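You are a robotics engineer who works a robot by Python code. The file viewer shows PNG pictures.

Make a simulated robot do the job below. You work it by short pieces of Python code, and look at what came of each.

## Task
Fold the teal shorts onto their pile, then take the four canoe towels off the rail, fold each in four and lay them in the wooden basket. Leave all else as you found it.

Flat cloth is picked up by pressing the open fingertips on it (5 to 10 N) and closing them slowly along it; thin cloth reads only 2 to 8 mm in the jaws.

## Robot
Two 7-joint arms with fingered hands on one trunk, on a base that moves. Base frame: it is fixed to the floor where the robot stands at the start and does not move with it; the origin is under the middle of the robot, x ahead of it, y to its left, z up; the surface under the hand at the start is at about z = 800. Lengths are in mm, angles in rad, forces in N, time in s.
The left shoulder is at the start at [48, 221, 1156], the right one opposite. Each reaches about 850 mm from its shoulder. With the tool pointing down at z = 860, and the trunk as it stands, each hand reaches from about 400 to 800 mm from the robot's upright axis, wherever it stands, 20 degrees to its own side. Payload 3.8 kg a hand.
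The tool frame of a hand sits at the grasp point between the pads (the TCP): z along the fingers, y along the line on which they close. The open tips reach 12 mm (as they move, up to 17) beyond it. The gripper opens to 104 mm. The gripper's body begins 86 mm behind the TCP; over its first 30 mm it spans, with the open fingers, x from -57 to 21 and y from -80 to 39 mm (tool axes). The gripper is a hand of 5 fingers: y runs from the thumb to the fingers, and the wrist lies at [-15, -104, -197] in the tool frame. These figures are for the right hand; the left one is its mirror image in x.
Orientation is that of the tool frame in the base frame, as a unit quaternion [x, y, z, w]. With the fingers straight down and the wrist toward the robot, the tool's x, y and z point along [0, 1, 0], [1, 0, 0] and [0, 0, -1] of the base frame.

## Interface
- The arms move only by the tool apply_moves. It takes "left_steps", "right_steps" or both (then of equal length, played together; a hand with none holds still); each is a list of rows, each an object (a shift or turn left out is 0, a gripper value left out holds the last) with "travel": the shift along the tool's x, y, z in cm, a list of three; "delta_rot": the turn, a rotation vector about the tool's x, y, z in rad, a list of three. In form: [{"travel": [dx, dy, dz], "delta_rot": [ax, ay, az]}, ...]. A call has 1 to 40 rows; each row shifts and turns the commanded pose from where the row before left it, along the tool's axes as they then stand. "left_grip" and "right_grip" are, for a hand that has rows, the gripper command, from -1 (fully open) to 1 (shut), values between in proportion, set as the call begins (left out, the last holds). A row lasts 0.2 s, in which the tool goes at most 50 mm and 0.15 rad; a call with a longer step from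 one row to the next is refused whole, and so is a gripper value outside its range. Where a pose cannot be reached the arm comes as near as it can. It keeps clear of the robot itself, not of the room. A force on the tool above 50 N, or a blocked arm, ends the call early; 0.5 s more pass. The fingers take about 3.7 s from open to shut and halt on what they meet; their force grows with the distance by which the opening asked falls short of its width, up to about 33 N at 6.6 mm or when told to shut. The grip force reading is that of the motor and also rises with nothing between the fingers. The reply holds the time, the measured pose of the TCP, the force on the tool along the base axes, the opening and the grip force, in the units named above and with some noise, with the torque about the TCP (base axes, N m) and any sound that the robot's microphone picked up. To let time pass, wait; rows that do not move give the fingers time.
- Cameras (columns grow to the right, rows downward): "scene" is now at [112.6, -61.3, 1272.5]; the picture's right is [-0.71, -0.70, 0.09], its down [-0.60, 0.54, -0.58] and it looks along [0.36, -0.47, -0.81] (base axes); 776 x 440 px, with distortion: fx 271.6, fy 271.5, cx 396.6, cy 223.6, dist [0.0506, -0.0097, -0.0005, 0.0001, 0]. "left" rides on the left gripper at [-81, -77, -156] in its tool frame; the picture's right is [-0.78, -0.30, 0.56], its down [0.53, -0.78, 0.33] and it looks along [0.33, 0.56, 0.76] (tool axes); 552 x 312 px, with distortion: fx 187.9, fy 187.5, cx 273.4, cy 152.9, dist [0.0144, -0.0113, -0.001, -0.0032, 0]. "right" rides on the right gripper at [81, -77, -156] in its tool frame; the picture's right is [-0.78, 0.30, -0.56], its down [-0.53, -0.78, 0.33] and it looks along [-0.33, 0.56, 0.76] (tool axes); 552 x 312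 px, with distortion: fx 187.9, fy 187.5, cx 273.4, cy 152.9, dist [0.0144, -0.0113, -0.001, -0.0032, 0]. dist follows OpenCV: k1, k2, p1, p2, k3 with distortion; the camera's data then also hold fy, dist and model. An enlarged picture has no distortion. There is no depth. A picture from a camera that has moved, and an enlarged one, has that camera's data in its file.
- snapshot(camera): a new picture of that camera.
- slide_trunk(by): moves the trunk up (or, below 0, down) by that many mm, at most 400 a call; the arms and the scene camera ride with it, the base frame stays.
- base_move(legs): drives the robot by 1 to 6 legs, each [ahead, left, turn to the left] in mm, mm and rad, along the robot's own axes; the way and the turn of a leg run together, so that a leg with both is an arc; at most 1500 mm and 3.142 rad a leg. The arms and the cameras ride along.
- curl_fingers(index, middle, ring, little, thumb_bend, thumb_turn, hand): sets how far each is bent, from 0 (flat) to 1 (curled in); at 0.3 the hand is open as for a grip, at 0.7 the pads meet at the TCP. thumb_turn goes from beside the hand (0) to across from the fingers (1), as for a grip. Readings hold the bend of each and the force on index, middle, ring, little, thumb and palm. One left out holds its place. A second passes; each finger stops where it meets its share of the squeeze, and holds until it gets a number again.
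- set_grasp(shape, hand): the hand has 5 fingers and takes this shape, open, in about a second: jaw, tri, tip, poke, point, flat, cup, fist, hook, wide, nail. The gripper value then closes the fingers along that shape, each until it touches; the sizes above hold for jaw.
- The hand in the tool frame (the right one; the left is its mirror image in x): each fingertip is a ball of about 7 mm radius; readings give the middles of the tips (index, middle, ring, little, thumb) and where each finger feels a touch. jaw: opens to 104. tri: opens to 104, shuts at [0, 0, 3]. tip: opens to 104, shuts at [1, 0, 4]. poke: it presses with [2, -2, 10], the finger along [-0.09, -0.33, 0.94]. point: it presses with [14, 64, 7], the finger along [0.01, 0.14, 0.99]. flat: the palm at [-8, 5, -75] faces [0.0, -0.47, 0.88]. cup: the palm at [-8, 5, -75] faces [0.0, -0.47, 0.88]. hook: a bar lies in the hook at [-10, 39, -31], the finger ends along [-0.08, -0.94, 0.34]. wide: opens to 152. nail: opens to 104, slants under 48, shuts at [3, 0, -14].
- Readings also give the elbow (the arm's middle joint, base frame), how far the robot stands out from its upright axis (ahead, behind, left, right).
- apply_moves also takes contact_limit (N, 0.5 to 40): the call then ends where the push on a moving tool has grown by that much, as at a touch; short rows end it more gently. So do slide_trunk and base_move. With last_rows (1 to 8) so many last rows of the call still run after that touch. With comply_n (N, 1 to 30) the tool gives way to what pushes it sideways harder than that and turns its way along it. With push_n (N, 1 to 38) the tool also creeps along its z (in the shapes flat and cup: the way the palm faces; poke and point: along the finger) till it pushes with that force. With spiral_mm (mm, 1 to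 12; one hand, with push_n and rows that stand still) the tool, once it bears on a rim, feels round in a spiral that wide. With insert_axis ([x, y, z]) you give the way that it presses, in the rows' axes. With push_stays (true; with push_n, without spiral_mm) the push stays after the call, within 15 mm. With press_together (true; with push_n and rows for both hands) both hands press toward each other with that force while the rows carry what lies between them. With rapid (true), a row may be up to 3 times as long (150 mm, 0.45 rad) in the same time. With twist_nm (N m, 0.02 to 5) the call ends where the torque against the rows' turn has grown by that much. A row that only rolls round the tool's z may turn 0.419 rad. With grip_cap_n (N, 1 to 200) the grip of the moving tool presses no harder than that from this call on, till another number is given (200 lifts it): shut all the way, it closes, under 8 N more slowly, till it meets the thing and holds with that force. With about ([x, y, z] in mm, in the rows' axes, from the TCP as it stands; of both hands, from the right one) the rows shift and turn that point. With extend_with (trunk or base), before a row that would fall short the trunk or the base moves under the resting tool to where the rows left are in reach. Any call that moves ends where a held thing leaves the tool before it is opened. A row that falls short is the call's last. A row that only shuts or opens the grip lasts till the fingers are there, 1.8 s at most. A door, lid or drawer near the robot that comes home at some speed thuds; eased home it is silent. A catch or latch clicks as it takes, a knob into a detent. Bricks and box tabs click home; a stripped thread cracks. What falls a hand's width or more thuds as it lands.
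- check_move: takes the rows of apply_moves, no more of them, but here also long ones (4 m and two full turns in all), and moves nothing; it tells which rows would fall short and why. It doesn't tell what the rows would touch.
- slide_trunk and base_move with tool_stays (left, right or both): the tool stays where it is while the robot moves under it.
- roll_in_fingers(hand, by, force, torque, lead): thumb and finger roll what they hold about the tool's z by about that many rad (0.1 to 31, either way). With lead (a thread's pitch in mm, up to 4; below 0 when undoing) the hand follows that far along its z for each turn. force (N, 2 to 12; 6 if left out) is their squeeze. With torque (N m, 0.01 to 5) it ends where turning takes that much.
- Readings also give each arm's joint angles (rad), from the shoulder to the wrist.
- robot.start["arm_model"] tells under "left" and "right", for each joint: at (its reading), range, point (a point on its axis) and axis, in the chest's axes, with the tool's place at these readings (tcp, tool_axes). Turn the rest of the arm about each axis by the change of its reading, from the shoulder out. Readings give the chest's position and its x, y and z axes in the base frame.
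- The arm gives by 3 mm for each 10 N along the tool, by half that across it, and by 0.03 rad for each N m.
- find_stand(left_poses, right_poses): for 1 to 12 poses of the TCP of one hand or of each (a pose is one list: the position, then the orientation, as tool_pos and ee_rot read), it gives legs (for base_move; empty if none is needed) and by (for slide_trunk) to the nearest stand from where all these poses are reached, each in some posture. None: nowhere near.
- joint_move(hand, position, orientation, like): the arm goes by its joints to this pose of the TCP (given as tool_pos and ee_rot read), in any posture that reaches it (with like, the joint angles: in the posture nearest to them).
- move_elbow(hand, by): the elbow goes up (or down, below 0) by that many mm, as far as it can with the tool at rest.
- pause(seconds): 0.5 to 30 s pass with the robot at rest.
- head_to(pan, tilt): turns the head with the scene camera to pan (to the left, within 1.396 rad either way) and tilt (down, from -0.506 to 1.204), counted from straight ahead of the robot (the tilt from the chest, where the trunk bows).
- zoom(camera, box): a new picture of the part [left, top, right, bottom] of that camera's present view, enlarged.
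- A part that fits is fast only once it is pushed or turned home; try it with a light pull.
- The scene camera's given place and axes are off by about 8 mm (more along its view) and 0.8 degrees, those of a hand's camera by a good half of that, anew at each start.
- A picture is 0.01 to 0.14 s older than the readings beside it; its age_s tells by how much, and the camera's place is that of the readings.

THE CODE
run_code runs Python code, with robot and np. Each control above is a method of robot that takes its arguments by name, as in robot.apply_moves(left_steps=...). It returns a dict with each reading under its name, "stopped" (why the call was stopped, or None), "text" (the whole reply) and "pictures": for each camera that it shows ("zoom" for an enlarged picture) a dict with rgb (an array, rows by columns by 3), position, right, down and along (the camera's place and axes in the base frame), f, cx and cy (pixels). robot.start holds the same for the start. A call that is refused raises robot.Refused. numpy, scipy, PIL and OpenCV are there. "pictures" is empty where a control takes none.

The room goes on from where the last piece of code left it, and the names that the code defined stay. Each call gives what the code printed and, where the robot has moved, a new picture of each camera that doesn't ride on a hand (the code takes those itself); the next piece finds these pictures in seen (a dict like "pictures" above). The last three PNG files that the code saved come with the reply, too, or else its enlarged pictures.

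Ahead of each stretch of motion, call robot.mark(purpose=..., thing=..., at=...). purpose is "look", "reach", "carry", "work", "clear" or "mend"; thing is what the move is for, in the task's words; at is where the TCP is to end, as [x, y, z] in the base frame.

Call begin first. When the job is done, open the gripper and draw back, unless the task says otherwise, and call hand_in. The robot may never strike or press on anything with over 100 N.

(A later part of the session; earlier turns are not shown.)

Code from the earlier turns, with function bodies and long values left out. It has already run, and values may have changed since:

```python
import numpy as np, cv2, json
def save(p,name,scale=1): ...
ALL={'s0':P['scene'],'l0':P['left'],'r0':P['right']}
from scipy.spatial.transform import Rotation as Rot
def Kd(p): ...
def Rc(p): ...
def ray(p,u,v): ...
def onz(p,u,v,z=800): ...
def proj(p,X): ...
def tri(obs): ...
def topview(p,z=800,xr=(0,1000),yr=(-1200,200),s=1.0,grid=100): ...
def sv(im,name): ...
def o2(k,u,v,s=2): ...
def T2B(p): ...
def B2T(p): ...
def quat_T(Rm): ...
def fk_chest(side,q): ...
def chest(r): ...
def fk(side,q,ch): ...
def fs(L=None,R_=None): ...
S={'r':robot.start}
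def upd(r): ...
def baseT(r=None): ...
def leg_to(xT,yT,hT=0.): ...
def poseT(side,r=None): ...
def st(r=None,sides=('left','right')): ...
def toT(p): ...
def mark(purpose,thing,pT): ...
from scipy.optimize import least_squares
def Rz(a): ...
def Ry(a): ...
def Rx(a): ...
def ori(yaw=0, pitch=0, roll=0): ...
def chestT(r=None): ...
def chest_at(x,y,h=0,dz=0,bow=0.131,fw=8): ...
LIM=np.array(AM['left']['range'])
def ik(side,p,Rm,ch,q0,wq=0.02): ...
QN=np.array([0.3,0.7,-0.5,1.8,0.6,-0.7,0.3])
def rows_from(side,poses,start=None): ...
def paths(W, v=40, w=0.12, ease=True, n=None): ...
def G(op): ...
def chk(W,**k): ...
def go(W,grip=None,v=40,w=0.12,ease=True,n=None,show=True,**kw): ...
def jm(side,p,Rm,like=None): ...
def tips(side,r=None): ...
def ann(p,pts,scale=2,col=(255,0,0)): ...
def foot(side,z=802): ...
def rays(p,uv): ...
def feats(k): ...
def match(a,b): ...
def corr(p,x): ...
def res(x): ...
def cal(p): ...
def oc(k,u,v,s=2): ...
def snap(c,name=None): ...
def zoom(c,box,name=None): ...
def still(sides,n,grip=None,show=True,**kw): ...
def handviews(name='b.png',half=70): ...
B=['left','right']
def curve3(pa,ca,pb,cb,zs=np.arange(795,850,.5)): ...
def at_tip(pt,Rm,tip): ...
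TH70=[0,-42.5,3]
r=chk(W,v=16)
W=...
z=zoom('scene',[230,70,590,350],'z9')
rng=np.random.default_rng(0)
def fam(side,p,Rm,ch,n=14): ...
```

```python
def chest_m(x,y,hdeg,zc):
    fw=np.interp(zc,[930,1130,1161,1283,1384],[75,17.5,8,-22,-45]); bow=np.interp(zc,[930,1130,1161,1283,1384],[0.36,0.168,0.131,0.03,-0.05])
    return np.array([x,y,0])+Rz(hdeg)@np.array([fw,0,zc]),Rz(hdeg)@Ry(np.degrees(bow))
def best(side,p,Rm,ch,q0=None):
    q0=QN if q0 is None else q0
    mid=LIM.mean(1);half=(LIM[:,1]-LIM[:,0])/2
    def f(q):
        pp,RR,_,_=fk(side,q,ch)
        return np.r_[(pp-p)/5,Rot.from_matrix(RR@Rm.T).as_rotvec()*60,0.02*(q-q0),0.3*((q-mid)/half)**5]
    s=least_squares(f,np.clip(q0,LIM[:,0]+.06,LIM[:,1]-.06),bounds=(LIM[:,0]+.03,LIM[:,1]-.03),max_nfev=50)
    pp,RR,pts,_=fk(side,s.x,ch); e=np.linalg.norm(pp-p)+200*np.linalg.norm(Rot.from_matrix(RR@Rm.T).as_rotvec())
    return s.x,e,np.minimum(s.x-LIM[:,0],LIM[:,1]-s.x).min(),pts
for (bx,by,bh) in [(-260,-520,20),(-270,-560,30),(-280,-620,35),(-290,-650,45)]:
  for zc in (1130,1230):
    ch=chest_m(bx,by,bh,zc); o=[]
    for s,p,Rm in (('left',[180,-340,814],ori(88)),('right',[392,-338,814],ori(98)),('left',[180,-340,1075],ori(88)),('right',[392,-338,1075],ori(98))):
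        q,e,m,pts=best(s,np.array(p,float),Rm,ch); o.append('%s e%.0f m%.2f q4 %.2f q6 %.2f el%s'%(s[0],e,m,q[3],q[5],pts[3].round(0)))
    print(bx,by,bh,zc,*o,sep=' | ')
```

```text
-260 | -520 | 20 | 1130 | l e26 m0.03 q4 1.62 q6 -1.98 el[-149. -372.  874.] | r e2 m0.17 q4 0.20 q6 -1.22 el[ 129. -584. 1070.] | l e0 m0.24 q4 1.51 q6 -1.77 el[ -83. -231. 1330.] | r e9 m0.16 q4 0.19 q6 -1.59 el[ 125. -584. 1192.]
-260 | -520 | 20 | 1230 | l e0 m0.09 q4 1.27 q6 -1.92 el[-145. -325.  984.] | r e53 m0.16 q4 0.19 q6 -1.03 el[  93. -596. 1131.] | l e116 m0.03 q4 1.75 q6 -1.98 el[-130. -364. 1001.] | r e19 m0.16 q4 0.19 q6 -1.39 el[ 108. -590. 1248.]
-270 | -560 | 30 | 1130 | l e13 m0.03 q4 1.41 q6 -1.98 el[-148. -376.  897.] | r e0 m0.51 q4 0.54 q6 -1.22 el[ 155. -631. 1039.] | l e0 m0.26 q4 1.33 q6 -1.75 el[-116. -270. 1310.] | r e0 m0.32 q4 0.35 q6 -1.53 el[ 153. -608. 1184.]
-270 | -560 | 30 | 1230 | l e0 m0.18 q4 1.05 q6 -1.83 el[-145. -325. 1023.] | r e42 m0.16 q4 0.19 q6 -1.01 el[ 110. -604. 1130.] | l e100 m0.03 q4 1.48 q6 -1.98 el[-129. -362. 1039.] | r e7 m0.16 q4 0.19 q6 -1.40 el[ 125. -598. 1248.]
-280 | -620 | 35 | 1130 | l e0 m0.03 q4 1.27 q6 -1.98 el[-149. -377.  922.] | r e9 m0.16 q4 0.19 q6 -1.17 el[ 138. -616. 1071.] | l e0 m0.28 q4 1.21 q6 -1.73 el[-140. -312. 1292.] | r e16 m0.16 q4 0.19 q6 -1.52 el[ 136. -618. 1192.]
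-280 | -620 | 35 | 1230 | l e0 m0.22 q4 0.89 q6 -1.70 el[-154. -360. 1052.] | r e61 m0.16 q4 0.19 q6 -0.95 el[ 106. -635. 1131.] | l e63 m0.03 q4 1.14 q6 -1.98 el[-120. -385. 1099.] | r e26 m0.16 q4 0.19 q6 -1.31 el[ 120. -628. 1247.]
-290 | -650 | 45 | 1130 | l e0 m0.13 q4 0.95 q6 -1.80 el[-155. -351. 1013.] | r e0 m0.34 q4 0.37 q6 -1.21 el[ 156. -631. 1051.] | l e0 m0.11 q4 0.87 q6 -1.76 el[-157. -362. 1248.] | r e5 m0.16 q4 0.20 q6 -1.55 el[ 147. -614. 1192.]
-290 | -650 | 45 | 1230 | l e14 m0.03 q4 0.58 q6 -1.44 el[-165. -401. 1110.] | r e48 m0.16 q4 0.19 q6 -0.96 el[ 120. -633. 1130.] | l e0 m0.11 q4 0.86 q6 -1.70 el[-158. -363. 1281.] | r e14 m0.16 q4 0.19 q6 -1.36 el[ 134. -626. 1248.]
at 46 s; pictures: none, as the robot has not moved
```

```python
PL=([180,-340,814],ori(72));PR=([385,-335,814],ori(85))
for (bx,by,bh) in [(-250,-540,25),(-250,-560,30),(-250,-580,35),(-255,-600,35),(-255,-610,40)]:
  for zc in (1130,1190):
    ch=chest_m(bx,by,bh,zc); o=[]
    for s,(p,Rm) in (('left',PL),('right',PR),('left',([180,-340,950],ori(72))),('right',([380,-335,950],ori(85)))):
        q,e,m,pts=best(s,np.array(p,float),Rm,ch); o.append('%s e%.0f m%.2f q4 %.2f q6 %.2f el%s'%(s[0],e,m,q[3],q[5],pts[3].round(0)))
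    print(bx,by,bh,zc,*o,sep=' | ')
F={'pile far-left':[oc('s2',1110,342),oc('s4',1052,448),oc('l2',950,156),oc('r2',527,801-624)],
'pile near-right':[oc('s4',1412,644),oc('s1',1486,707),oc('r2',686,1202-624)],
'pile waist right':[oc('s2',1288,338),oc('s4',1197,447)],
'basket rim FL':[oc('s2',1087,287),oc('s4',1026,402),oc('l2',874,108)],
}
for k,v in F.items():
    X,e=tri(v); print(k,X,np.array(e))
sv(topview(cal(ALL['s4']),z=825,xr=(-40,420),yr=(-1120,-620),s=2,grid=50),'a.png')
```

```text
-250 | -540 | 25 | 1130 | l e0 m0.05 q4 1.69 q6 -1.96 el[-153. -358.  868.] | r e0 m0.75 q4 0.95 q6 -1.11 el[ 162. -677. 1008.] | l e67 m0.03 q4 1.88 q6 -1.98 el[-133. -375.  884.] | r e0 m0.67 q4 1.07 q6 -1.34 el[ 178. -680. 1057.]
-250 | -540 | 25 | 1190 | l e0 m0.15 q4 1.54 q6 -1.85 el[-169. -336.  927.] | r e0 m0.57 q4 0.60 q6 -1.01 el[ 135. -640. 1067.] | l e22 m0.03 q4 1.73 q6 -1.98 el[-143. -379.  949.] | r e0 m0.76 q4 0.93 q6 -1.18 el[ 161. -678. 1113.]
-250 | -560 | 30 | 1130 | l e0 m0.06 q4 1.63 q6 -1.95 el[-156. -358.  875.] | r e0 m0.83 q4 1.03 q6 -1.12 el[ 173. -687.  999.] | l e61 m0.03 q4 1.81 q6 -1.98 el[-134. -378.  893.] | r e0 m0.66 q4 1.14 q6 -1.35 el[ 191. -688. 1050.]
-250 | -560 | 30 | 1190 | l e0 m0.17 q4 1.48 q6 -1.84 el[-171. -333.  937.] | r e0 m0.69 q4 0.73 q6 -1.03 el[ 146. -657. 1053.] | l e15 m0.03 q4 1.66 q6 -1.98 el[-144. -384.  958.] | r e0 m0.77 q4 1.01 q6 -1.23 el[ 171. -684. 1095.]
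-250 | -580 | 35 | 1130 | l e0 m0.07 q4 1.56 q6 -1.94 el[-159. -351.  885.] | r e0 m0.90 q4 1.09 q6 -1.10 el[ 187. -698.  998.] | l e0 m0.43 q4 1.63 q6 -1.57 el[-102. -226. 1244.] | r e0 m0.66 q4 1.20 q6 -1.35 el[ 204. -695. 1044.]
-250 | -580 | 35 | 1190 | l e0 m0.19 q4 1.41 q6 -1.82 el[-170. -319.  956.] | r e0 m0.79 q4 0.82 q6 -1.02 el[ 160. -672. 1047.] | l e8 m0.03 q4 1.57 q6 -1.98 el[-145. -387.  970.] | r e0 m0.79 q4 1.08 q6 -1.21 el[ 185. -696. 1094.]
-255 | -600 | 35 | 1130 | l e0 m0.09 q4 1.55 q6 -1.92 el[-163. -360.  888.] | r e0 m0.84 q4 0.98 q6 -1.10 el[ 180. -693. 1003.] | l e0 m0.44 q4 1.62 q6 -1.57 el[-112. -235. 1239.] | r e0 m0.71 q4 1.09 q6 -1.30 el[ 200. -698. 1060.]
-255 | -600 | 35 | 1190 | l e0 m0.21 q4 1.39 q6 -1.80 el[-173. -325.  962.] | r e0 m0.62 q4 0.65 q6 -1.01 el[ 151. -661. 1059.] | l e0 m0.03 q4 1.55 q6 -1.98 el[-145. -397.  975.] | r e0 m0.81 q4 0.96 q6 -1.20 el[ 179. -693. 1103.]
-255 | -610 | 40 | 1130 | l e0 m0.08 q4 1.47 q6 -1.92 el[-157. -302.  931.] | r e0 m0.91 q4 1.08 q6 -1.10 el[ 193. -703.  998.] | l e0 m0.41 q4 1.53 q6 -1.58 el[-127. -248. 1225.] | r e0 m0.68 q4 1.19 q6 -1.33 el[ 211. -702. 1049.]
-255 | -610 | 40 | 1190 | l e0 m0.26 q4 1.30 q6 -1.75 el[-174. -321.  985.] | r e0 m0.77 q4 0.81 q6 -1.03 el[ 162. -675. 1043.] | l e0 m0.40 q4 1.46 q6 -1.60 el[-127. -248. 1222.] | r e0 m0.78 q4 1.07 q6 -1.23 el[ 190. -699. 1090.]
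pile far-left [ 276.73 -708.66  821.7 ] [1.22 1.   0.96 0.48]
pile near-right [   9.3  -984.09  826.04] [0.86 1.24 1.38]
pile waist right [ 283.67 -908.42  814.03] [2.04 2.04]
basket rim FL [ 322.71 -677.89  863.81] [1.68 3.91 3.54]
at 46 s; pictures: a.png
```

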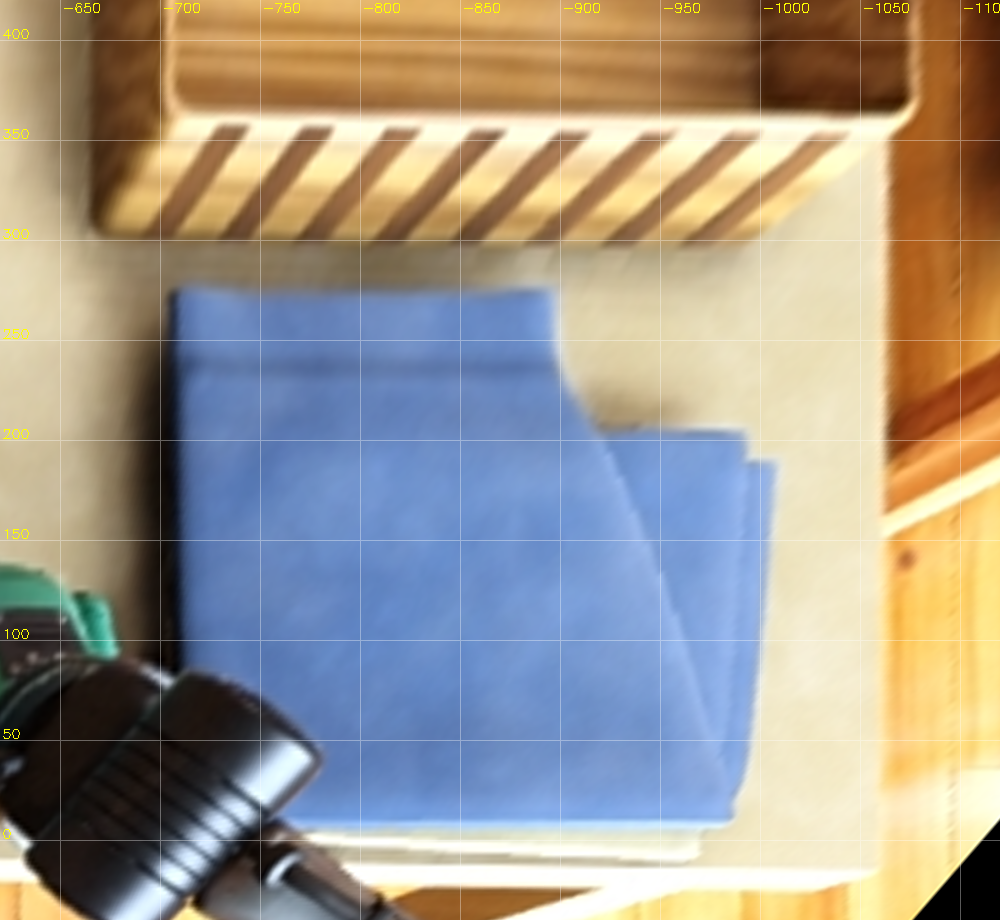

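```python
ch=chest_m(-255,-600,35,1130)
QU,e,m,pts=best('left',np.array([180,-340,950.]),ori(72),ch); print(QU,e,m)
for (bx,by,bh) in [(-243,-450,10),(-245,-500,15),(-250,-540,25),(-250,-580,30),(-255,-600,35)]:
  for zc in (1130,):
    ch=chest_m(bx,by,bh,zc); o=[]
    for z in (814,950,1075):
        q,e,m,pts=best('left',np.array([180,-340,z],float),ori(72),ch,QU); o.append('L e%.0f m%.2f el%s'%(e,m,pts[3].round(0)))
        if z==814: o.append(str(q))
    for z in (814,1075):
        q,e,m,pts=best('right',np.array([385,-335,z],float),ori(85),ch); o.append('R e%.0f m%.2f'%(e,m))
    print(bx,by,bh,zc,*o,sep=' | ')
```

```text
[ 2.18  0.08 -1.94  1.62  1.45 -1.57  2.12] 0.0028844221614664953 0.43865531984037
-243 | -450 | 10 | 1130 | L e0 m0.28 el[  57. -155. 1167.] | [ 1.94  0.15 -2.08  1.8   1.39 -1.65  2.72] | L e0 m0.40 el[  10. -164. 1288.] | L e0 m0.26 el[ -38. -162. 1341.] | R e0 m0.58 | R e0 m0.55
-245 | -500 | 15 | 1130 | L e0 m0.36 el[  23. -162. 1159.] | [ 1.91  0.21 -2.06  1.81  1.29 -1.65  2.61] | L e0 m0.39 el[ -18. -173. 1278.] | L e0 m0.28 el[ -65. -179. 1334.] | R e0 m0.58 | R e0 m0.50
-250 | -540 | 25 | 1130 | L e0 m0.39 el[ -31. -183. 1146.] | [ 1.86  0.12 -2.01  1.69  1.2  -1.62  2.43] | L e0 m0.42 el[ -63. -197. 1264.] | L e0 m0.32 el[-103. -212. 1323.] | R e0 m0.75 | R e0 m0.61
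-250 | -580 | 30 | 1130 | L e0 m0.41 el[ -64. -203. 1136.] | [ 1.82  0.14 -1.97  1.65  1.13 -1.6   2.32] | L e0 m0.43 el[ -90. -217. 1252.] | L e0 m0.35 el[-126. -236. 1314.] | R e0 m0.77 | R e0 m0.61
-255 | -600 | 35 | 1130 | L e0 m0.43 el[ -92. -223. 1125.] | [ 1.78  0.07 -1.93  1.55  1.08 -1.58  2.21] | L e0 m0.45 el[-112. -236. 1240.] | L e0 m0.38 el[-143. -259. 1305.] | R e0 m0.84 | R e0 m0.54
at 46 s; pictures: none, as the robot has not moved
```

```python
def rel_pose(p,Rm,stand):
    # the pose that the hand must have now so that it has (p,Rm) once the base is at stand
    b=baseT(); Rn=Rz(np.degrees(b[2]))@Rz(-stand[2])
    return np.array([b[0],b[1],0])+Rn@(np.array(p,float)-np.array([stand[0],stand[1],0])),Rn@Rm
ST=(-245,-520,18)
pl=rel_pose([180,-340,875],ori(72),ST); pr=rel_pose([385,-335,870],ori(85),ST); print(pl[0],pr[0])
ql,e,m,pts=best('left',pl[0],pl[1],chestT(),QU); print(ql,e,m)
q0=np.array(S['r']['left_joint angles'])
print(np.array([fk('left',q0+(ql-q0)*t,chestT())[0] for t in np.linspace(0,1,7)]).round(0))
chk({'right':[pr]})
```

```text
[ 217.   -299.08  875.  ] [ 413.31 -358.36  870.  ]
[ 2.11  0.21 -2.06  1.86  1.43 -1.61  2.52] 0.005694624656096379 0.39768218057618365
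[[ 380. -238.  876.]
 [ 346. -315.  886.]
 [ 305. -366.  889.]
 [ 266. -388.  883.]
 [ 237. -382.  874.]
 [ 221. -351.  869.]
 [ 217. -299.  875.]]
12 rows: every row is in reach
right fingertips at the last pose, as now bent (base frame): [[655.0, -420.0, 867.0], [669.0, -430.0, 867.0], [682.0, -440.0, 871.0], [696.0, -447.0, 884.0], [609.0, -492.0, 868.0]]
at 46 s; pictures: scene
```

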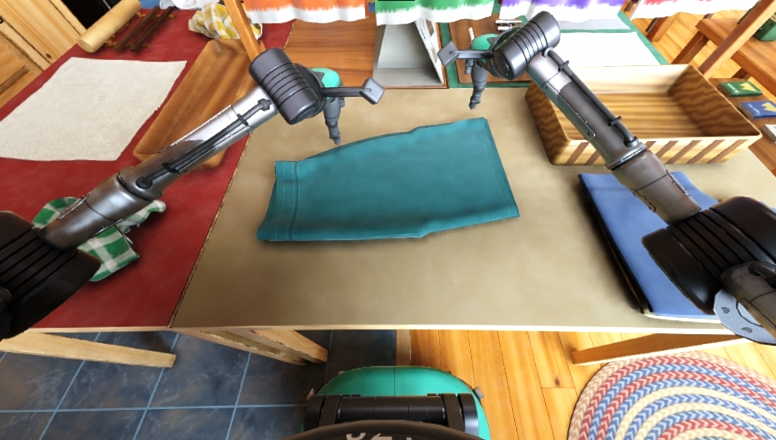

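```python
mark('reach','teal shorts',[180,-340,875])
jm('left',pl[0],pl[1],like=ql)
go({'right':[pr]})
r=upd(robot.base_move(legs=[leg_to(ST[0],ST[1],np.radians(ST[2]))])); st()
handviews('b.png',110)
```

```text
t 47.9 stopped: None | base [-242.861, -337.306, -0.004] chest [-225.22 -340.25 1130.3 ] bow 0.168 travel [-204.0, 253.0] out [780.0, 360.0, 330.0, 420.0]
  left [ 217.35 -298.95  874.8 ] y [0.59, 0.81, 0.0] z [0.0, -0.0, -1.0] F [0.1  0.02 0.3 ] open 71.1 gf 0.0 ff [0.1, 0.0, 0.0, 0.0, 0.0, 0.0]
     q [2.066, 0.236, -2.026, 1.859, 1.391, -1.649, 2.519] elbow [  93.    -76.78 1204.9 ]
t 50.8 stopped: None | base [-242.861, -337.306, -0.004] chest [-225.35 -340.59 1130.  ] bow 0.168 travel [-204.0, 253.0] out [730.0, 360.0, 330.0, 340.0]
  right [ 413.15 -358.59  871.5 ] y [0.39, 0.92, 0.0] z [-0.0, 0.0, -1.0] F [ 0.36 -0.22  0.2 ] open 69.5 gf 0.0 ff [0.0, 0.0, 0.0, 0.0, 0.1, 0.0]
     q [1.335, 0.197, -0.871, 0.908, 1.283, -1.246, -0.698] elbow [  88.53 -596.55 1027.  ]
   right joints allow a turn about the tool's z of : [2.094, -0.349]
t 52.9 stopped: None | base [-250.718, -523.115, 0.316] chest [-226.83 -520.28 1130.  ] bow 0.168 travel [-204.0, 253.0] out [730.0, 320.0, 340.0, 340.0]
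  left [ 179.86 -341.44  874.9 ] y [0.31, 0.95, 0.0] z [0.0, 0.0, -1.0] F [ 0.36 -0.22  0.  ] open 71.1 gf 0.0 ff [0.0, 0.1, 0.1, 0.1, 0.0, 0.0]
     q [2.065, 0.236, -2.023, 1.859, 1.391, -1.651, 2.513] elbow [  -8.25 -169.26 1204.  ]
  right [ 384.65 -336.93  871.2 ] y [0.08, 1.0, 0.01] z [-0.0, 0.01, -1.0] F [0.1  0.02 0.2 ] open 69.5 gf 0.1 ff [0.0, 0.0, 0.0, 0.0, 0.1, 0.0]
     q [1.335, 0.201, -0.871, 0.909, 1.283, -1.246, -0.698] elbow [ 152.09 -664.73 1026.8 ]
at 53 s; pictures: scene, b.png
```

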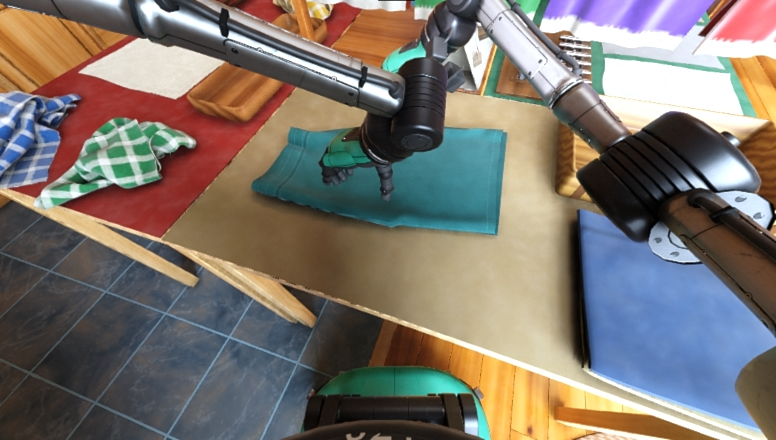

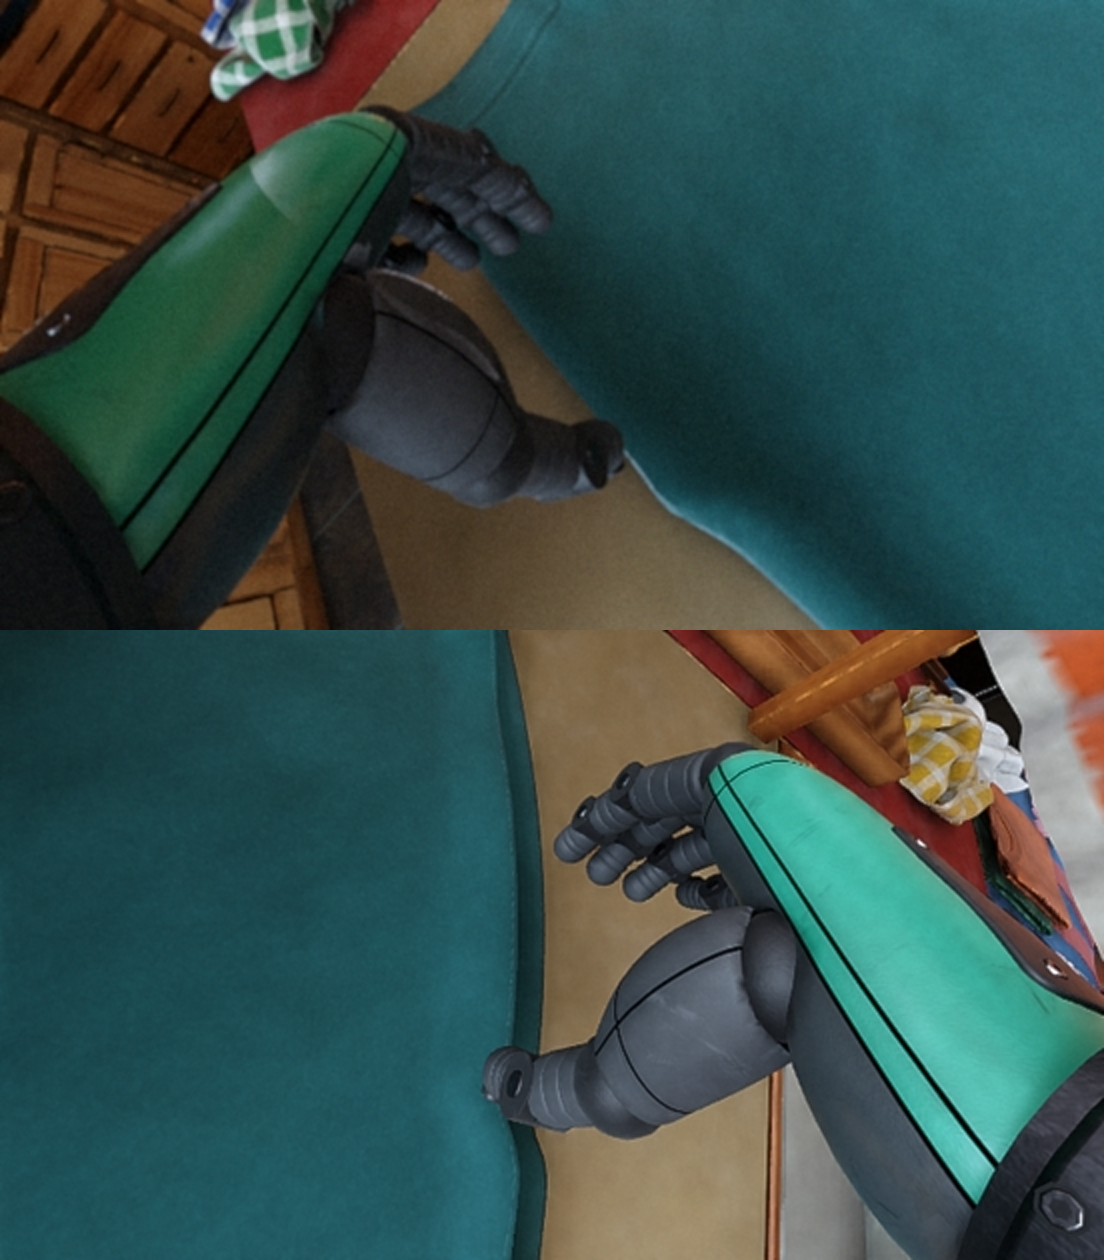

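```python
def drawT(im,pts,xr,yr,s,col=(255,0,0)):
    for p in pts: cv2.circle(im,(int((yr[1]-p[1])*s),int((xr[1]-p[0])*s)),int(7*s),col,1)
    return im
mark('reach','teal shorts',[179,-340,816])
go({'left':[([179,-340,828],ori(73))],'right':[([376,-335,828],ori(87))]},v=20)
r=still(B,6,push_n=7)
handviews('b.png',100)
```

```text
t 54.1 stopped: None | base [-250.62, -523.092, 0.316] chest [-227.33 -519.48 1131.2 ] bow 0.167 travel [-204.0, 253.0] out [720.0, 320.0, 340.0, 340.0]
  left [ 178.61 -339.16  829.  ] y [0.29, 0.96, -0.0] z [-0.0, 0.0, -1.0] F [ 0.26 -0.25  0.2 ] open 71.1 gf 0.1 ff [0.0, 0.1, 0.1, 0.0, 0.0, 0.1]
     q [1.953, 0.215, -2.061, 1.817, 1.306, -1.628, 2.562] elbow [   1.39 -172.24 1174.  ]
  right [ 375.31 -333.89  828.2 ] y [0.05, 1.0, -0.0] z [-0.0, -0.0, -1.0] F [-0.07 -0.12  0.1 ] open 69.5 gf 0.0 ff [0.0, 0.0, 0.1, 0.0, 0.1, 0.0]
     q [1.267, 0.185, -0.88, 0.888, 1.272, -1.196, -0.761] elbow [ 143.22 -662.81 1008.9 ]
   left joints allow a turn about the tool's z of : [1.92, -0.698]
   right joints allow a turn about the tool's z of : [2.094, -0.349]
t 55.8 stopped: None | base [-250.718, -523.115, 0.316] chest [-227.77 -519.78 1131.1 ] bow 0.167 travel [-204.0, 253.0] out [720.0, 320.0, 340.0, 340.0]
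  left [ 179.13 -340.07  814.9 ] y [0.29, 0.96, -0.0] z [-0.0, -0.0, -1.0] F [1.25 0.81 3.2 ] open 67.3 gf 0.0 ff [0.1, 0.0, 0.1, 0.1, 0.1, 0.0]
     q [1.925, 0.204, -2.075, 1.799, 1.283, -1.613, 2.573] elbow [   3.92 -174.73 1164.9 ]
  right [ 375.47 -334.16  812.2 ] y [0.05, 1.0, 0.0] z [-0.0, 0.0, -1.0] F [ 0.11 -0.49  3.  ] open 69.5 gf 0.0 ff [0.1, 0.0, 0.1, 0.0, 0.0, 0.1]
     q [1.25, 0.173, -0.878, 0.855, 1.271, -1.169, -0.792] elbow [ 140.55 -659.33 1004.9 ]
   left_mean force : [0.54, 0.13, 1.21]
   right_mean force : [0.16, -0.17, 0.69]
   left joints allow a turn about the tool's z of : [1.92, -0.698]
   right joints allow a turn about the tool's z of : [1.92, -0.175]
at 56 s; pictures: scene, b.png
```

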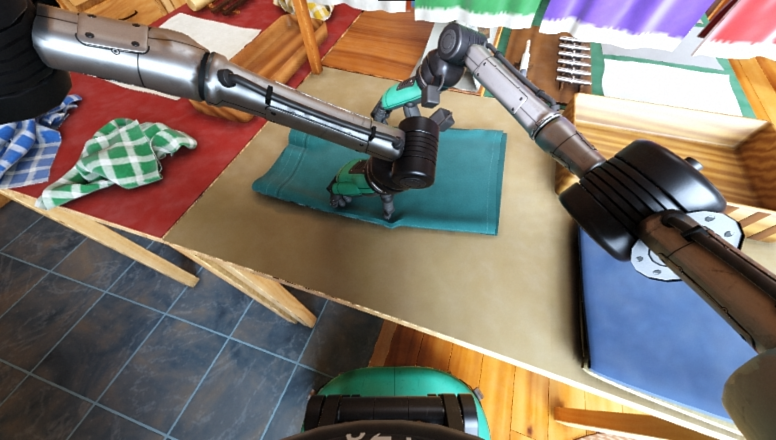

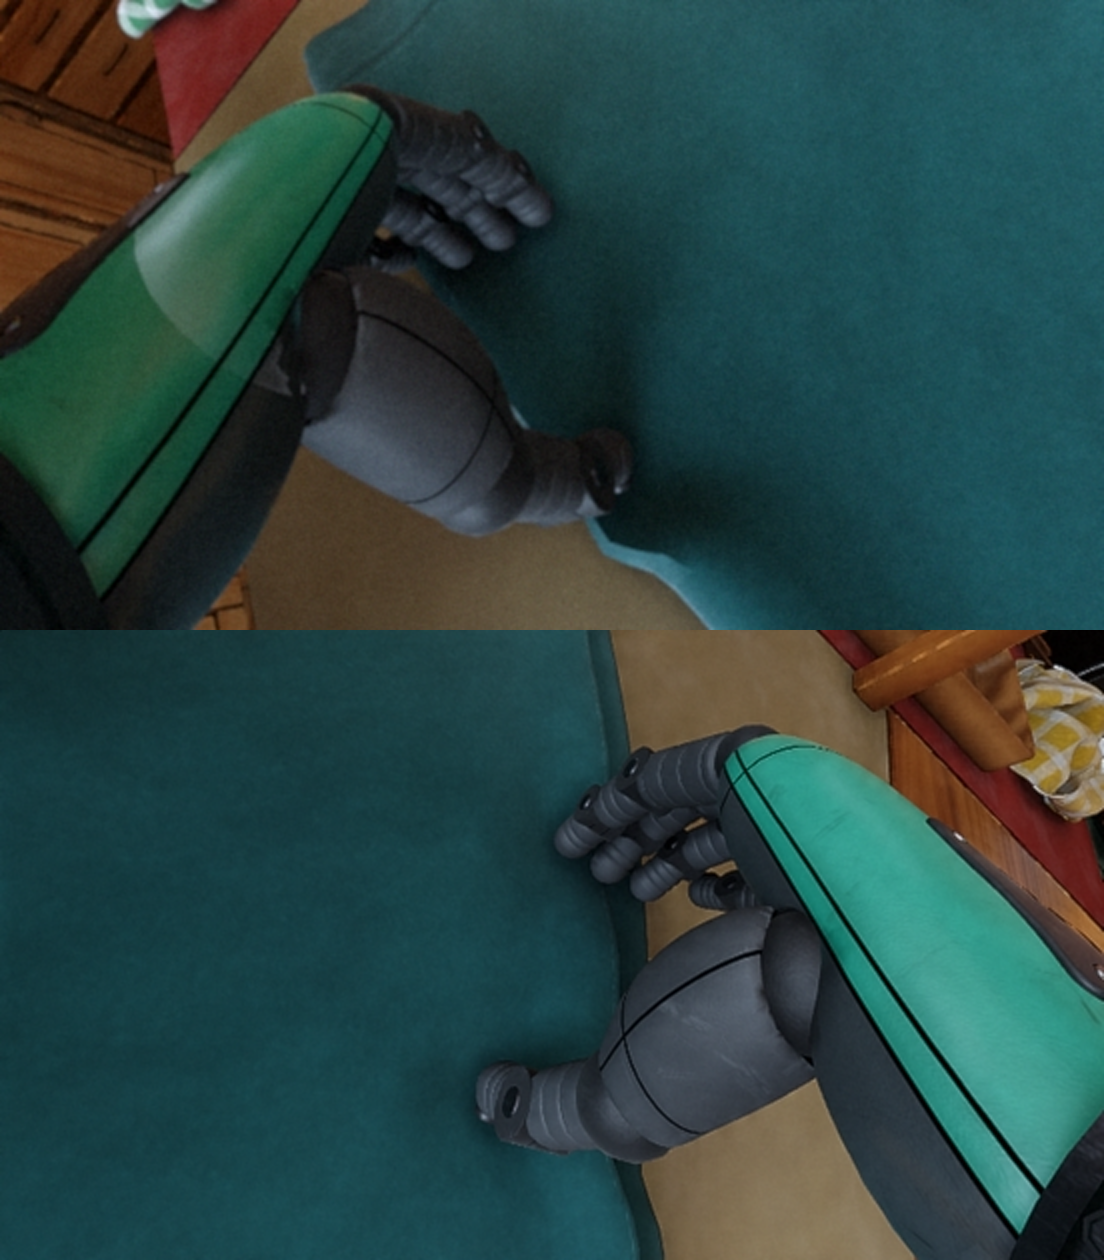

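```python
mark('work','teal shorts',[179,-340,813])
r=still(B,4,push_n=8)
r=still(B,12,grip=1.0,push_n=8)
handviews('b.png',100)
z=zoom('scene',[230,70,540,270]); save(z,'a.png',2)
```

```text
t 57.1 stopped: None | base [-250.62, -523.092, 0.316] chest [-228.55 -519.97 1131.1 ] bow 0.166 travel [-204.0, 253.0] out [720.0, 320.0, 340.0, 340.0]
  left [ 179.69 -339.83  813.8 ] y [0.29, 0.96, -0.0] z [-0.0, -0.0, -1.0] F [1.72 1.43 7.3 ] open 73.7 gf 6.4 ff [0.0, 0.0, 0.0, 0.1, 0.0, 0.0]
     q [1.922, 0.204, -2.075, 1.794, 1.279, -1.609, 2.569] elbow [   3.72 -173.85 1163.9 ]
  right [ 375.82 -333.46  811.4 ] y [0.06, 1.0, 0.0] z [-0.0, 0.0, -1.0] F [ 0.95 -1.42  7.5 ] open 67.6 gf 0.0 ff [0.0, 0.1, 0.1, 0.1, 0.1, 0.1]
     q [1.248, 0.169, -0.878, 0.85, 1.269, -1.164, -0.794] elbow [ 140.38 -659.47 1004.1 ]
   left_mean force : [1.62, 0.45, 5.5]
   right_mean force : [0.05, -1.1, 6.1]
   left joints allow a turn about the tool's z of : [1.92, -0.698]
   right joints allow a turn about the tool's z of : [1.92, -0.349]
t 63.1 stopped: None | base [-250.718, -523.115, 0.316] chest [-229.31 -520.25 1130.9 ] bow 0.165 travel [-204.0, 253.0] out [720.0, 320.0, 340.0, 340.0]
  left [ 178.34 -339.33  813.1 ] y [0.29, 0.96, 0.0] z [0.0, 0.0, -1.0] F [0.12 1.26 8.1 ] open 0.0 gf 33.2 ff [0.1, 0.0, 0.1, 0.0, 0.1, 0.0]
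     q [1.918, 0.204, -2.079, 1.799, 1.271, -1.614, 2.576] elbow [   4.09 -174.58 1162.9 ]
  right [ 374.92 -333.98  813.  ] y [0.06, 1.0, 0.0] z [0.0, 0.0, -1.0] F [-1.24 -2.14  8.5 ] open 0.0 gf 33.4 ff [0.1, 0.0, 0.0, 0.0, 0.1, 0.0]
     q [1.25, 0.171, -0.878, 0.853, 1.267, -1.169, -0.792] elbow [ 140.28 -659.49 1005.1 ]
   left_mean force : [0.44, 1.26, 8.06]
   right_mean force : [-1.62, -1.42, 8.44]
   left joints allow a turn about the tool's z of : [1.92, -0.698]
   right joints allow a turn about the tool's z of : [1.92, -0.175]
at 63 s; pictures: scene, b.png, a.png
```

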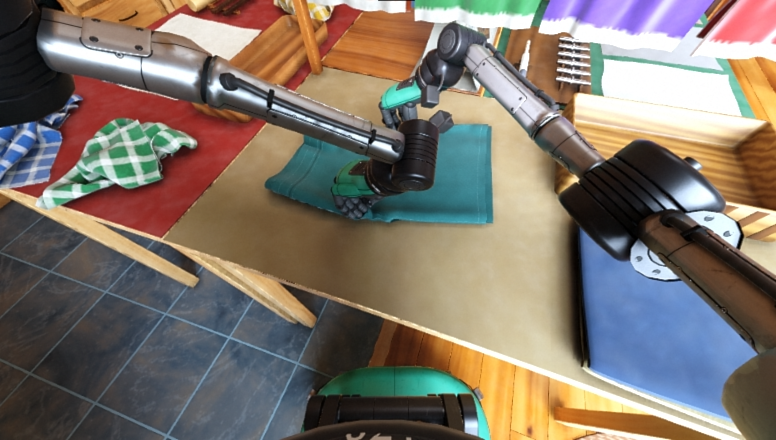

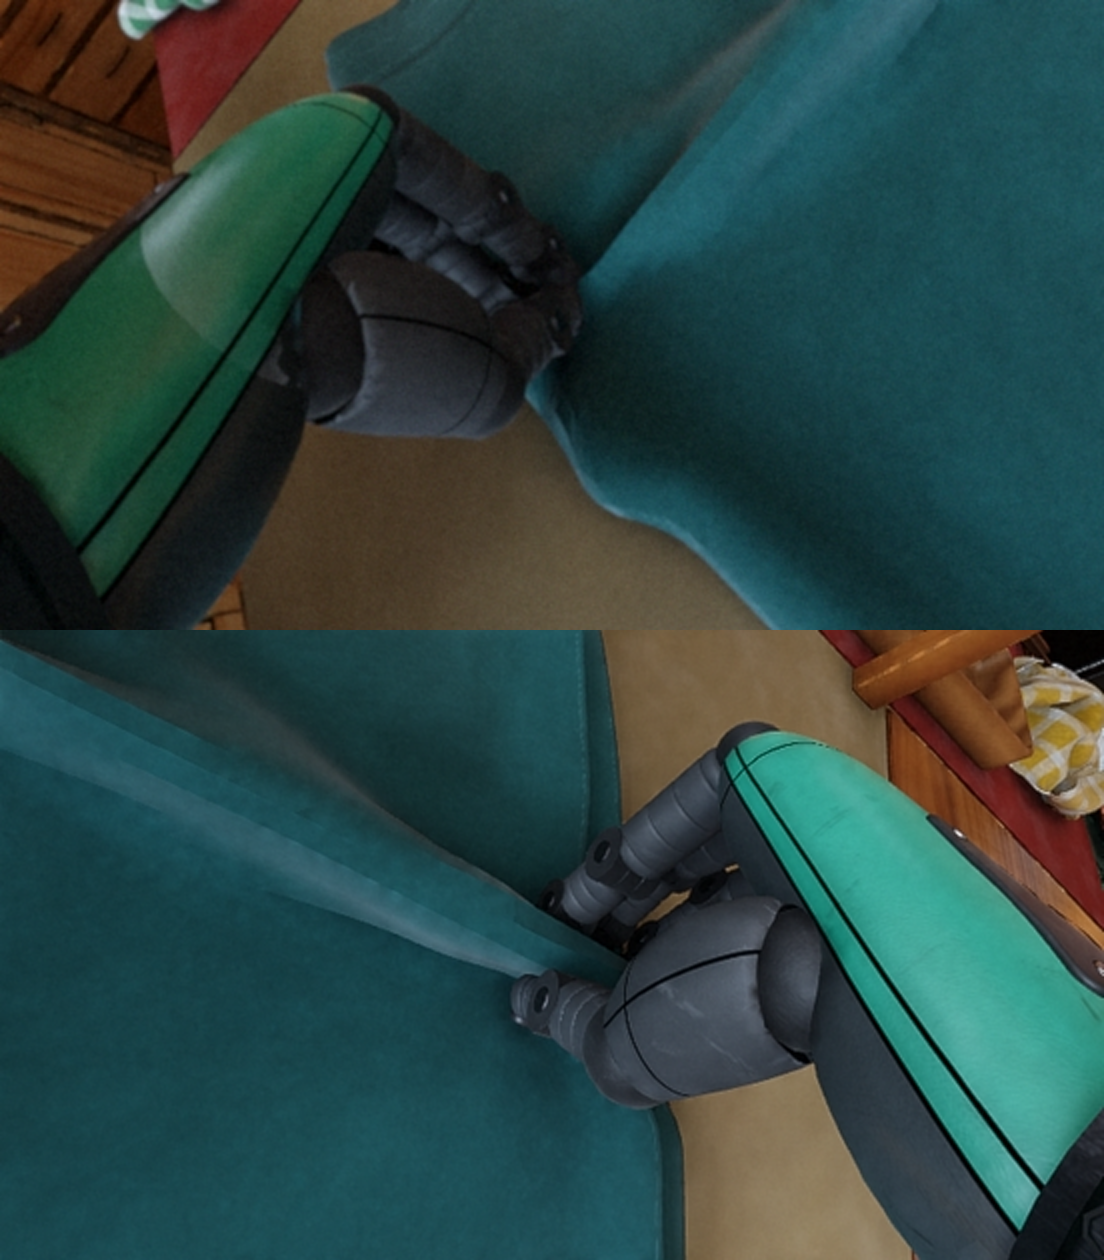

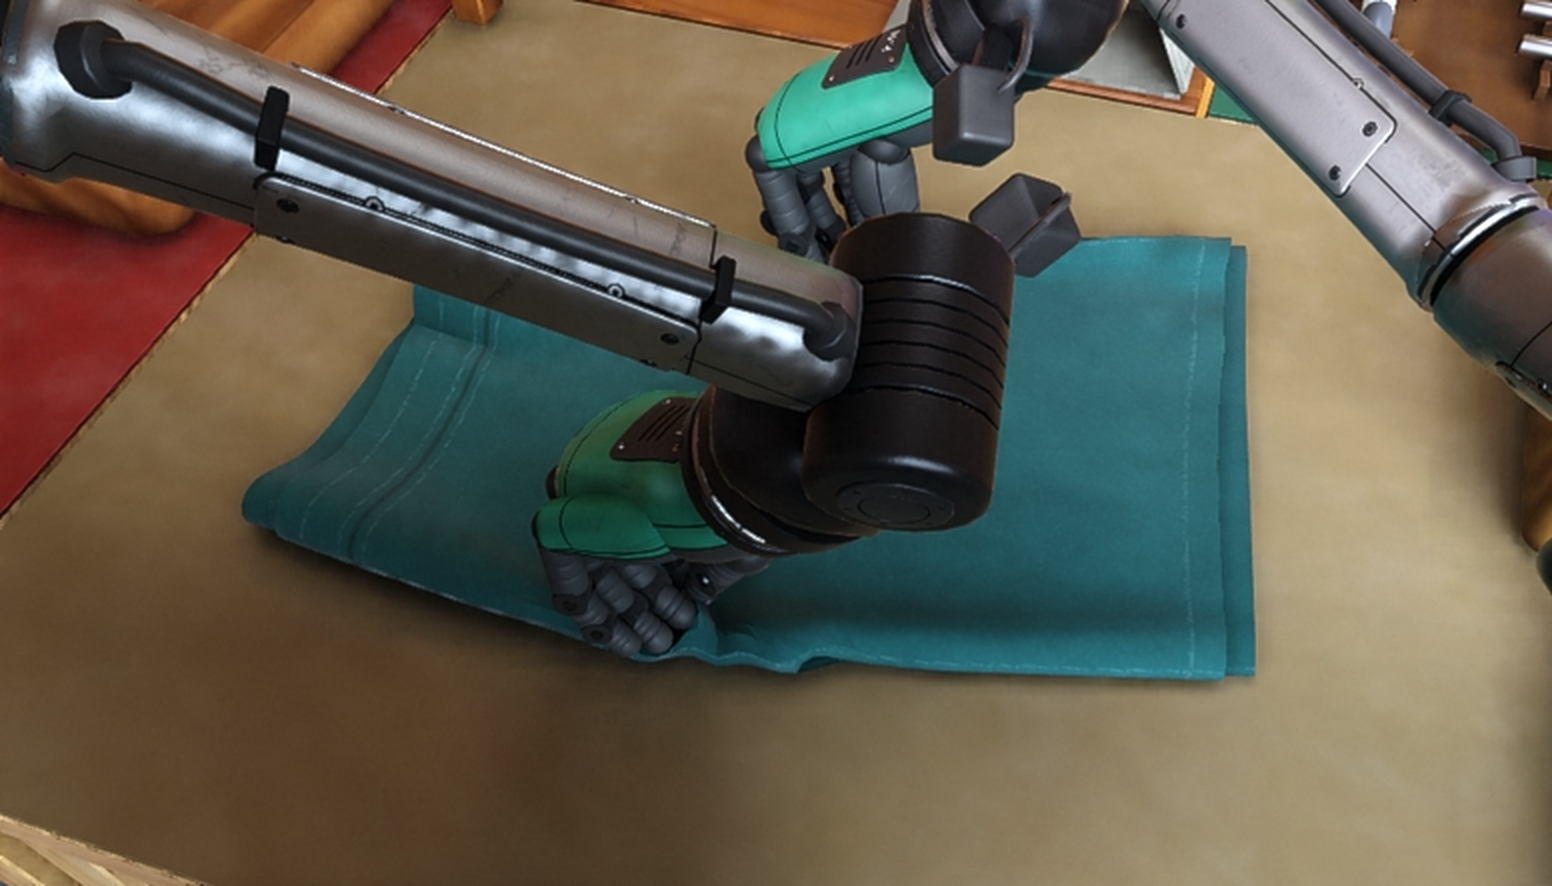

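```python
mark('carry','teal shorts',[178,-340,1075])
go({'left':[([178,-340,890],ori(73))],'right':[([375,-335,890],ori(87))]},v=20)
handviews('b.png',120)
z=zoom('scene',[230,70,540,270]); save(z,'a.png',2)
```

```text
t 64.6 stopped: None | base [-250.718, -523.115, 0.316] chest [-227.35 -519.38 1130.3 ] bow 0.168 travel [-204.0, 253.0] out [720.0, 320.0, 340.0, 340.0]
  left [ 178.97 -339.39  886.3 ] y [0.29, 0.96, -0.01] z [-0.01, -0.0, -1.0] F [ 0.65 -0.15 -0.6 ] open 0.0 gf 32.6 ff [0.1, 0.0, 0.0, 0.0, 0.1, 0.1]
     q [2.042, 0.264, -1.97, 1.857, 1.388, -1.705, 2.498] elbow [ -10.16 -162.42 1200.4 ]
  right [ 375.51 -334.76  885.3 ] y [0.05, 1.0, 0.0] z [-0.0, 0.0, -1.0] F [-0.27 -0.17 -0.9 ] open 0.0 gf 33.1 ff [0.1, 0.0, 0.1, 0.1, 0.1, 0.1]
     q [1.332, 0.202, -0.843, 0.953, 1.271, -1.293, -0.698] elbow [ 152.36 -665.9  1027.9 ]
   left joints allow a turn about the tool's z of : [1.92, -0.698]
   right joints allow a turn about the tool's z of : [2.269, -0.349]
at 65 s; pictures: scene, b.png, a.png
```

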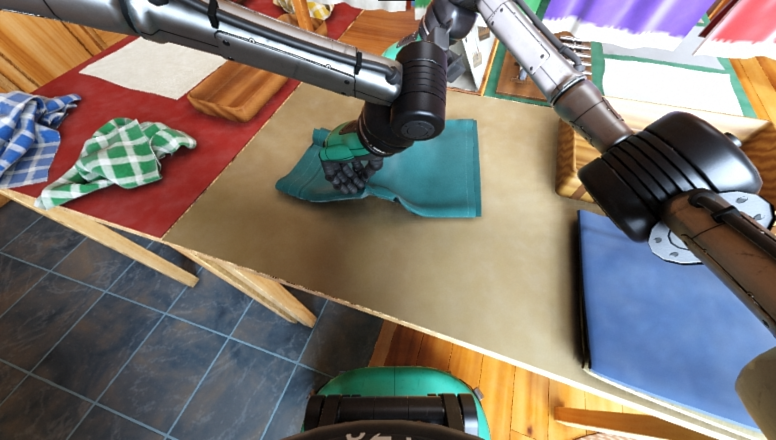

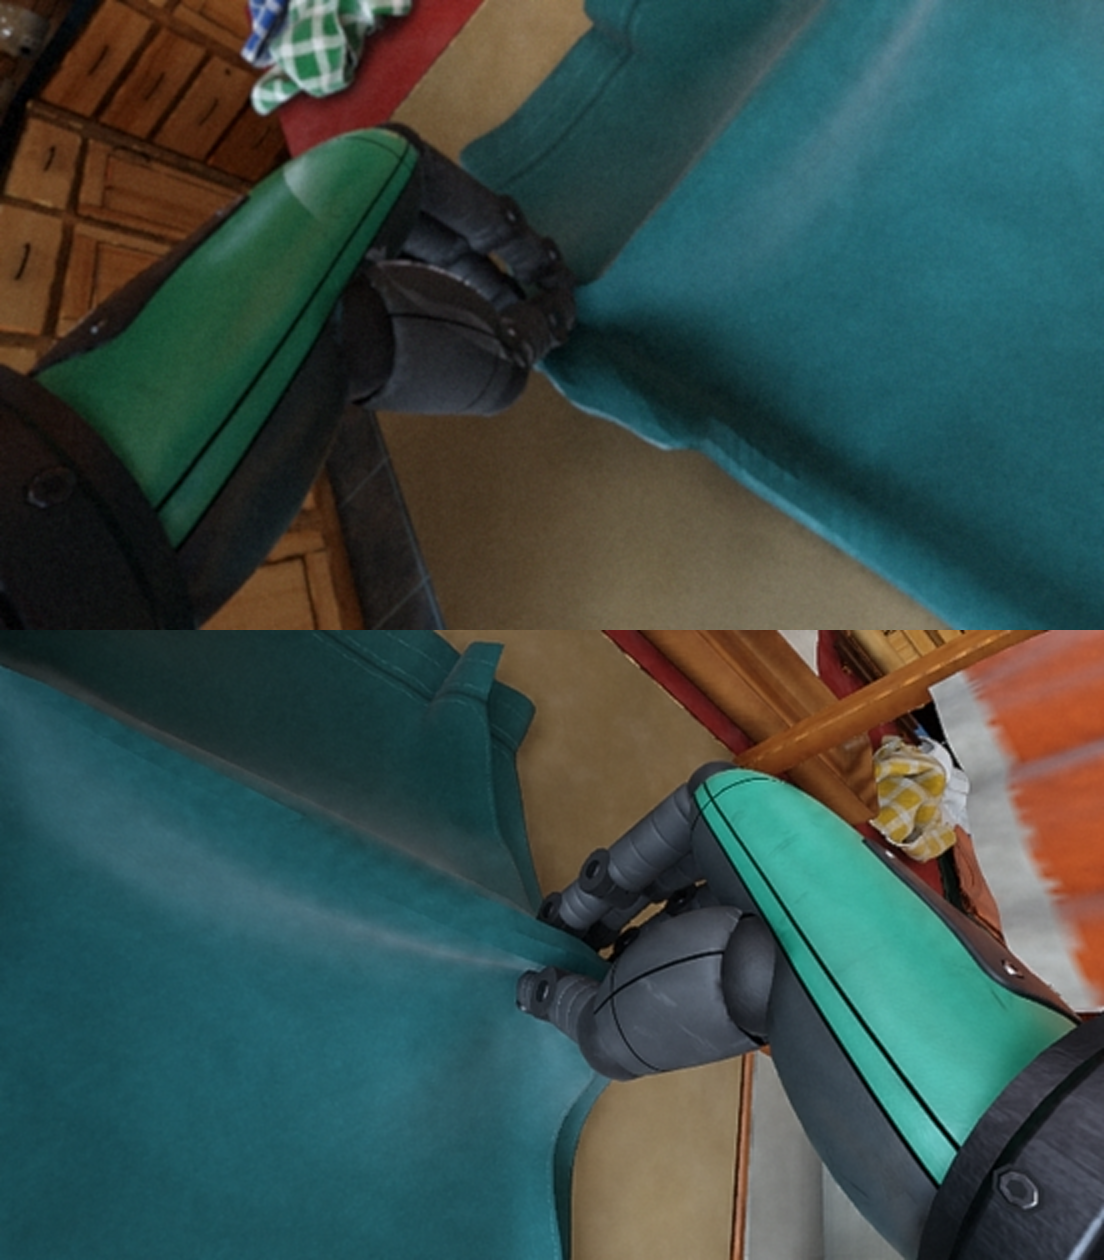

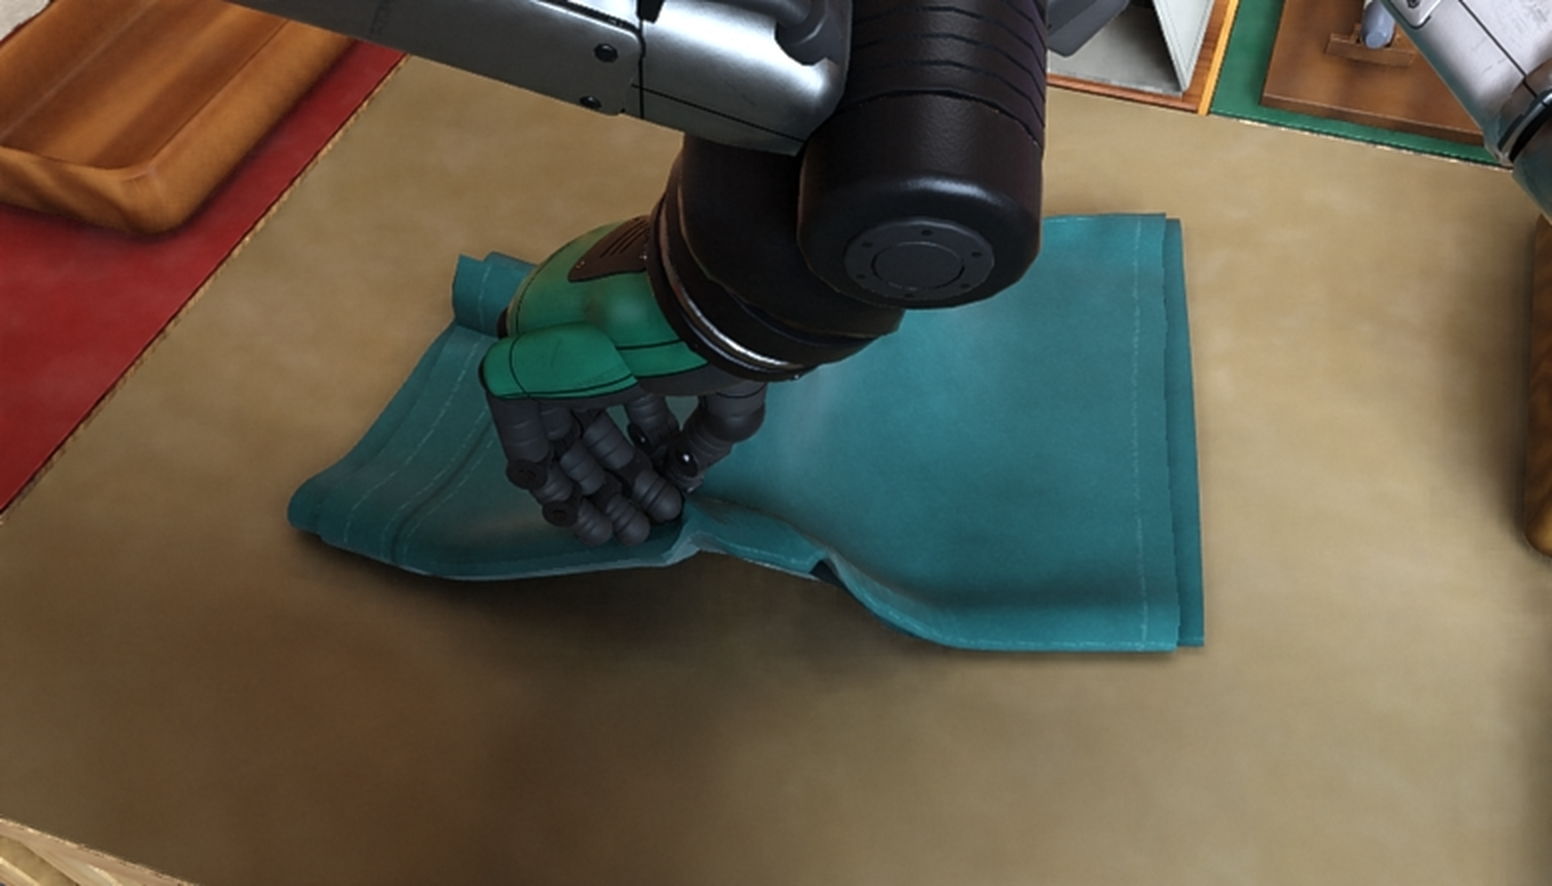

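```python
print('side table leg foot',onz(*oc('s1',1412,612),z=0),'top corner',[onz(*oc('s1',1338,428),z=z_).round(0) for z_ in (700,800,900)])
print('s4 leg foot',onz(*oc('s4',1395,520),z=0))
r=upd(robot.slide_trunk(by=170)); st()
handviews('b.png',140)
z=zoom('scene',[200,90,560,330]); save(z,'a.png',2)
```

```text
side table leg foot [  598.13 -2800.7      0.  ] top corner [array([  794., -2221.,   700.]), array([  642., -1877.,   800.]), array([  489., -1533.,   900.])]
s4 leg foot [  661.89 -2093.58     0.  ]
t 67.3 stopped: None | base [-250.718, -523.115, 0.316] chest [-266.84 -532.75 1303.2 ] bow 0.021 travel [-374.0, 83.0] out [720.0, 320.0, 340.0, 340.0]
  left [ 179.94 -339.57 1054.5 ] y [0.29, 0.96, -0.0] z [-0.0, -0.0, -1.0] F [ 1.12  0.06 -0.9 ] open 0.0 gf 32.5 ff [0.1, 0.0, 0.0, 0.0, 0.0, 0.0]
     q [1.421, 0.314, -1.531, 1.7, 0.913, -2.005, 2.218] elbow [ -49.95 -162.71 1255.1 ]
  right [ 375.63 -334.84 1053.2 ] y [0.05, 1.0, 0.0] z [-0.01, 0.0, -1.0] F [-0.39 -0.09 -1.7 ] open 0.0 gf 33.3 ff [0.0, 0.1, 0.0, 0.1, 0.0, 0.0]
     q [1.33, -0.087, -0.447, 0.365, 0.953, -1.288, -1.023] elbow [  99.7 -604.3 1254. ]
at 69 s; pictures: scene, b.png, a.png
```

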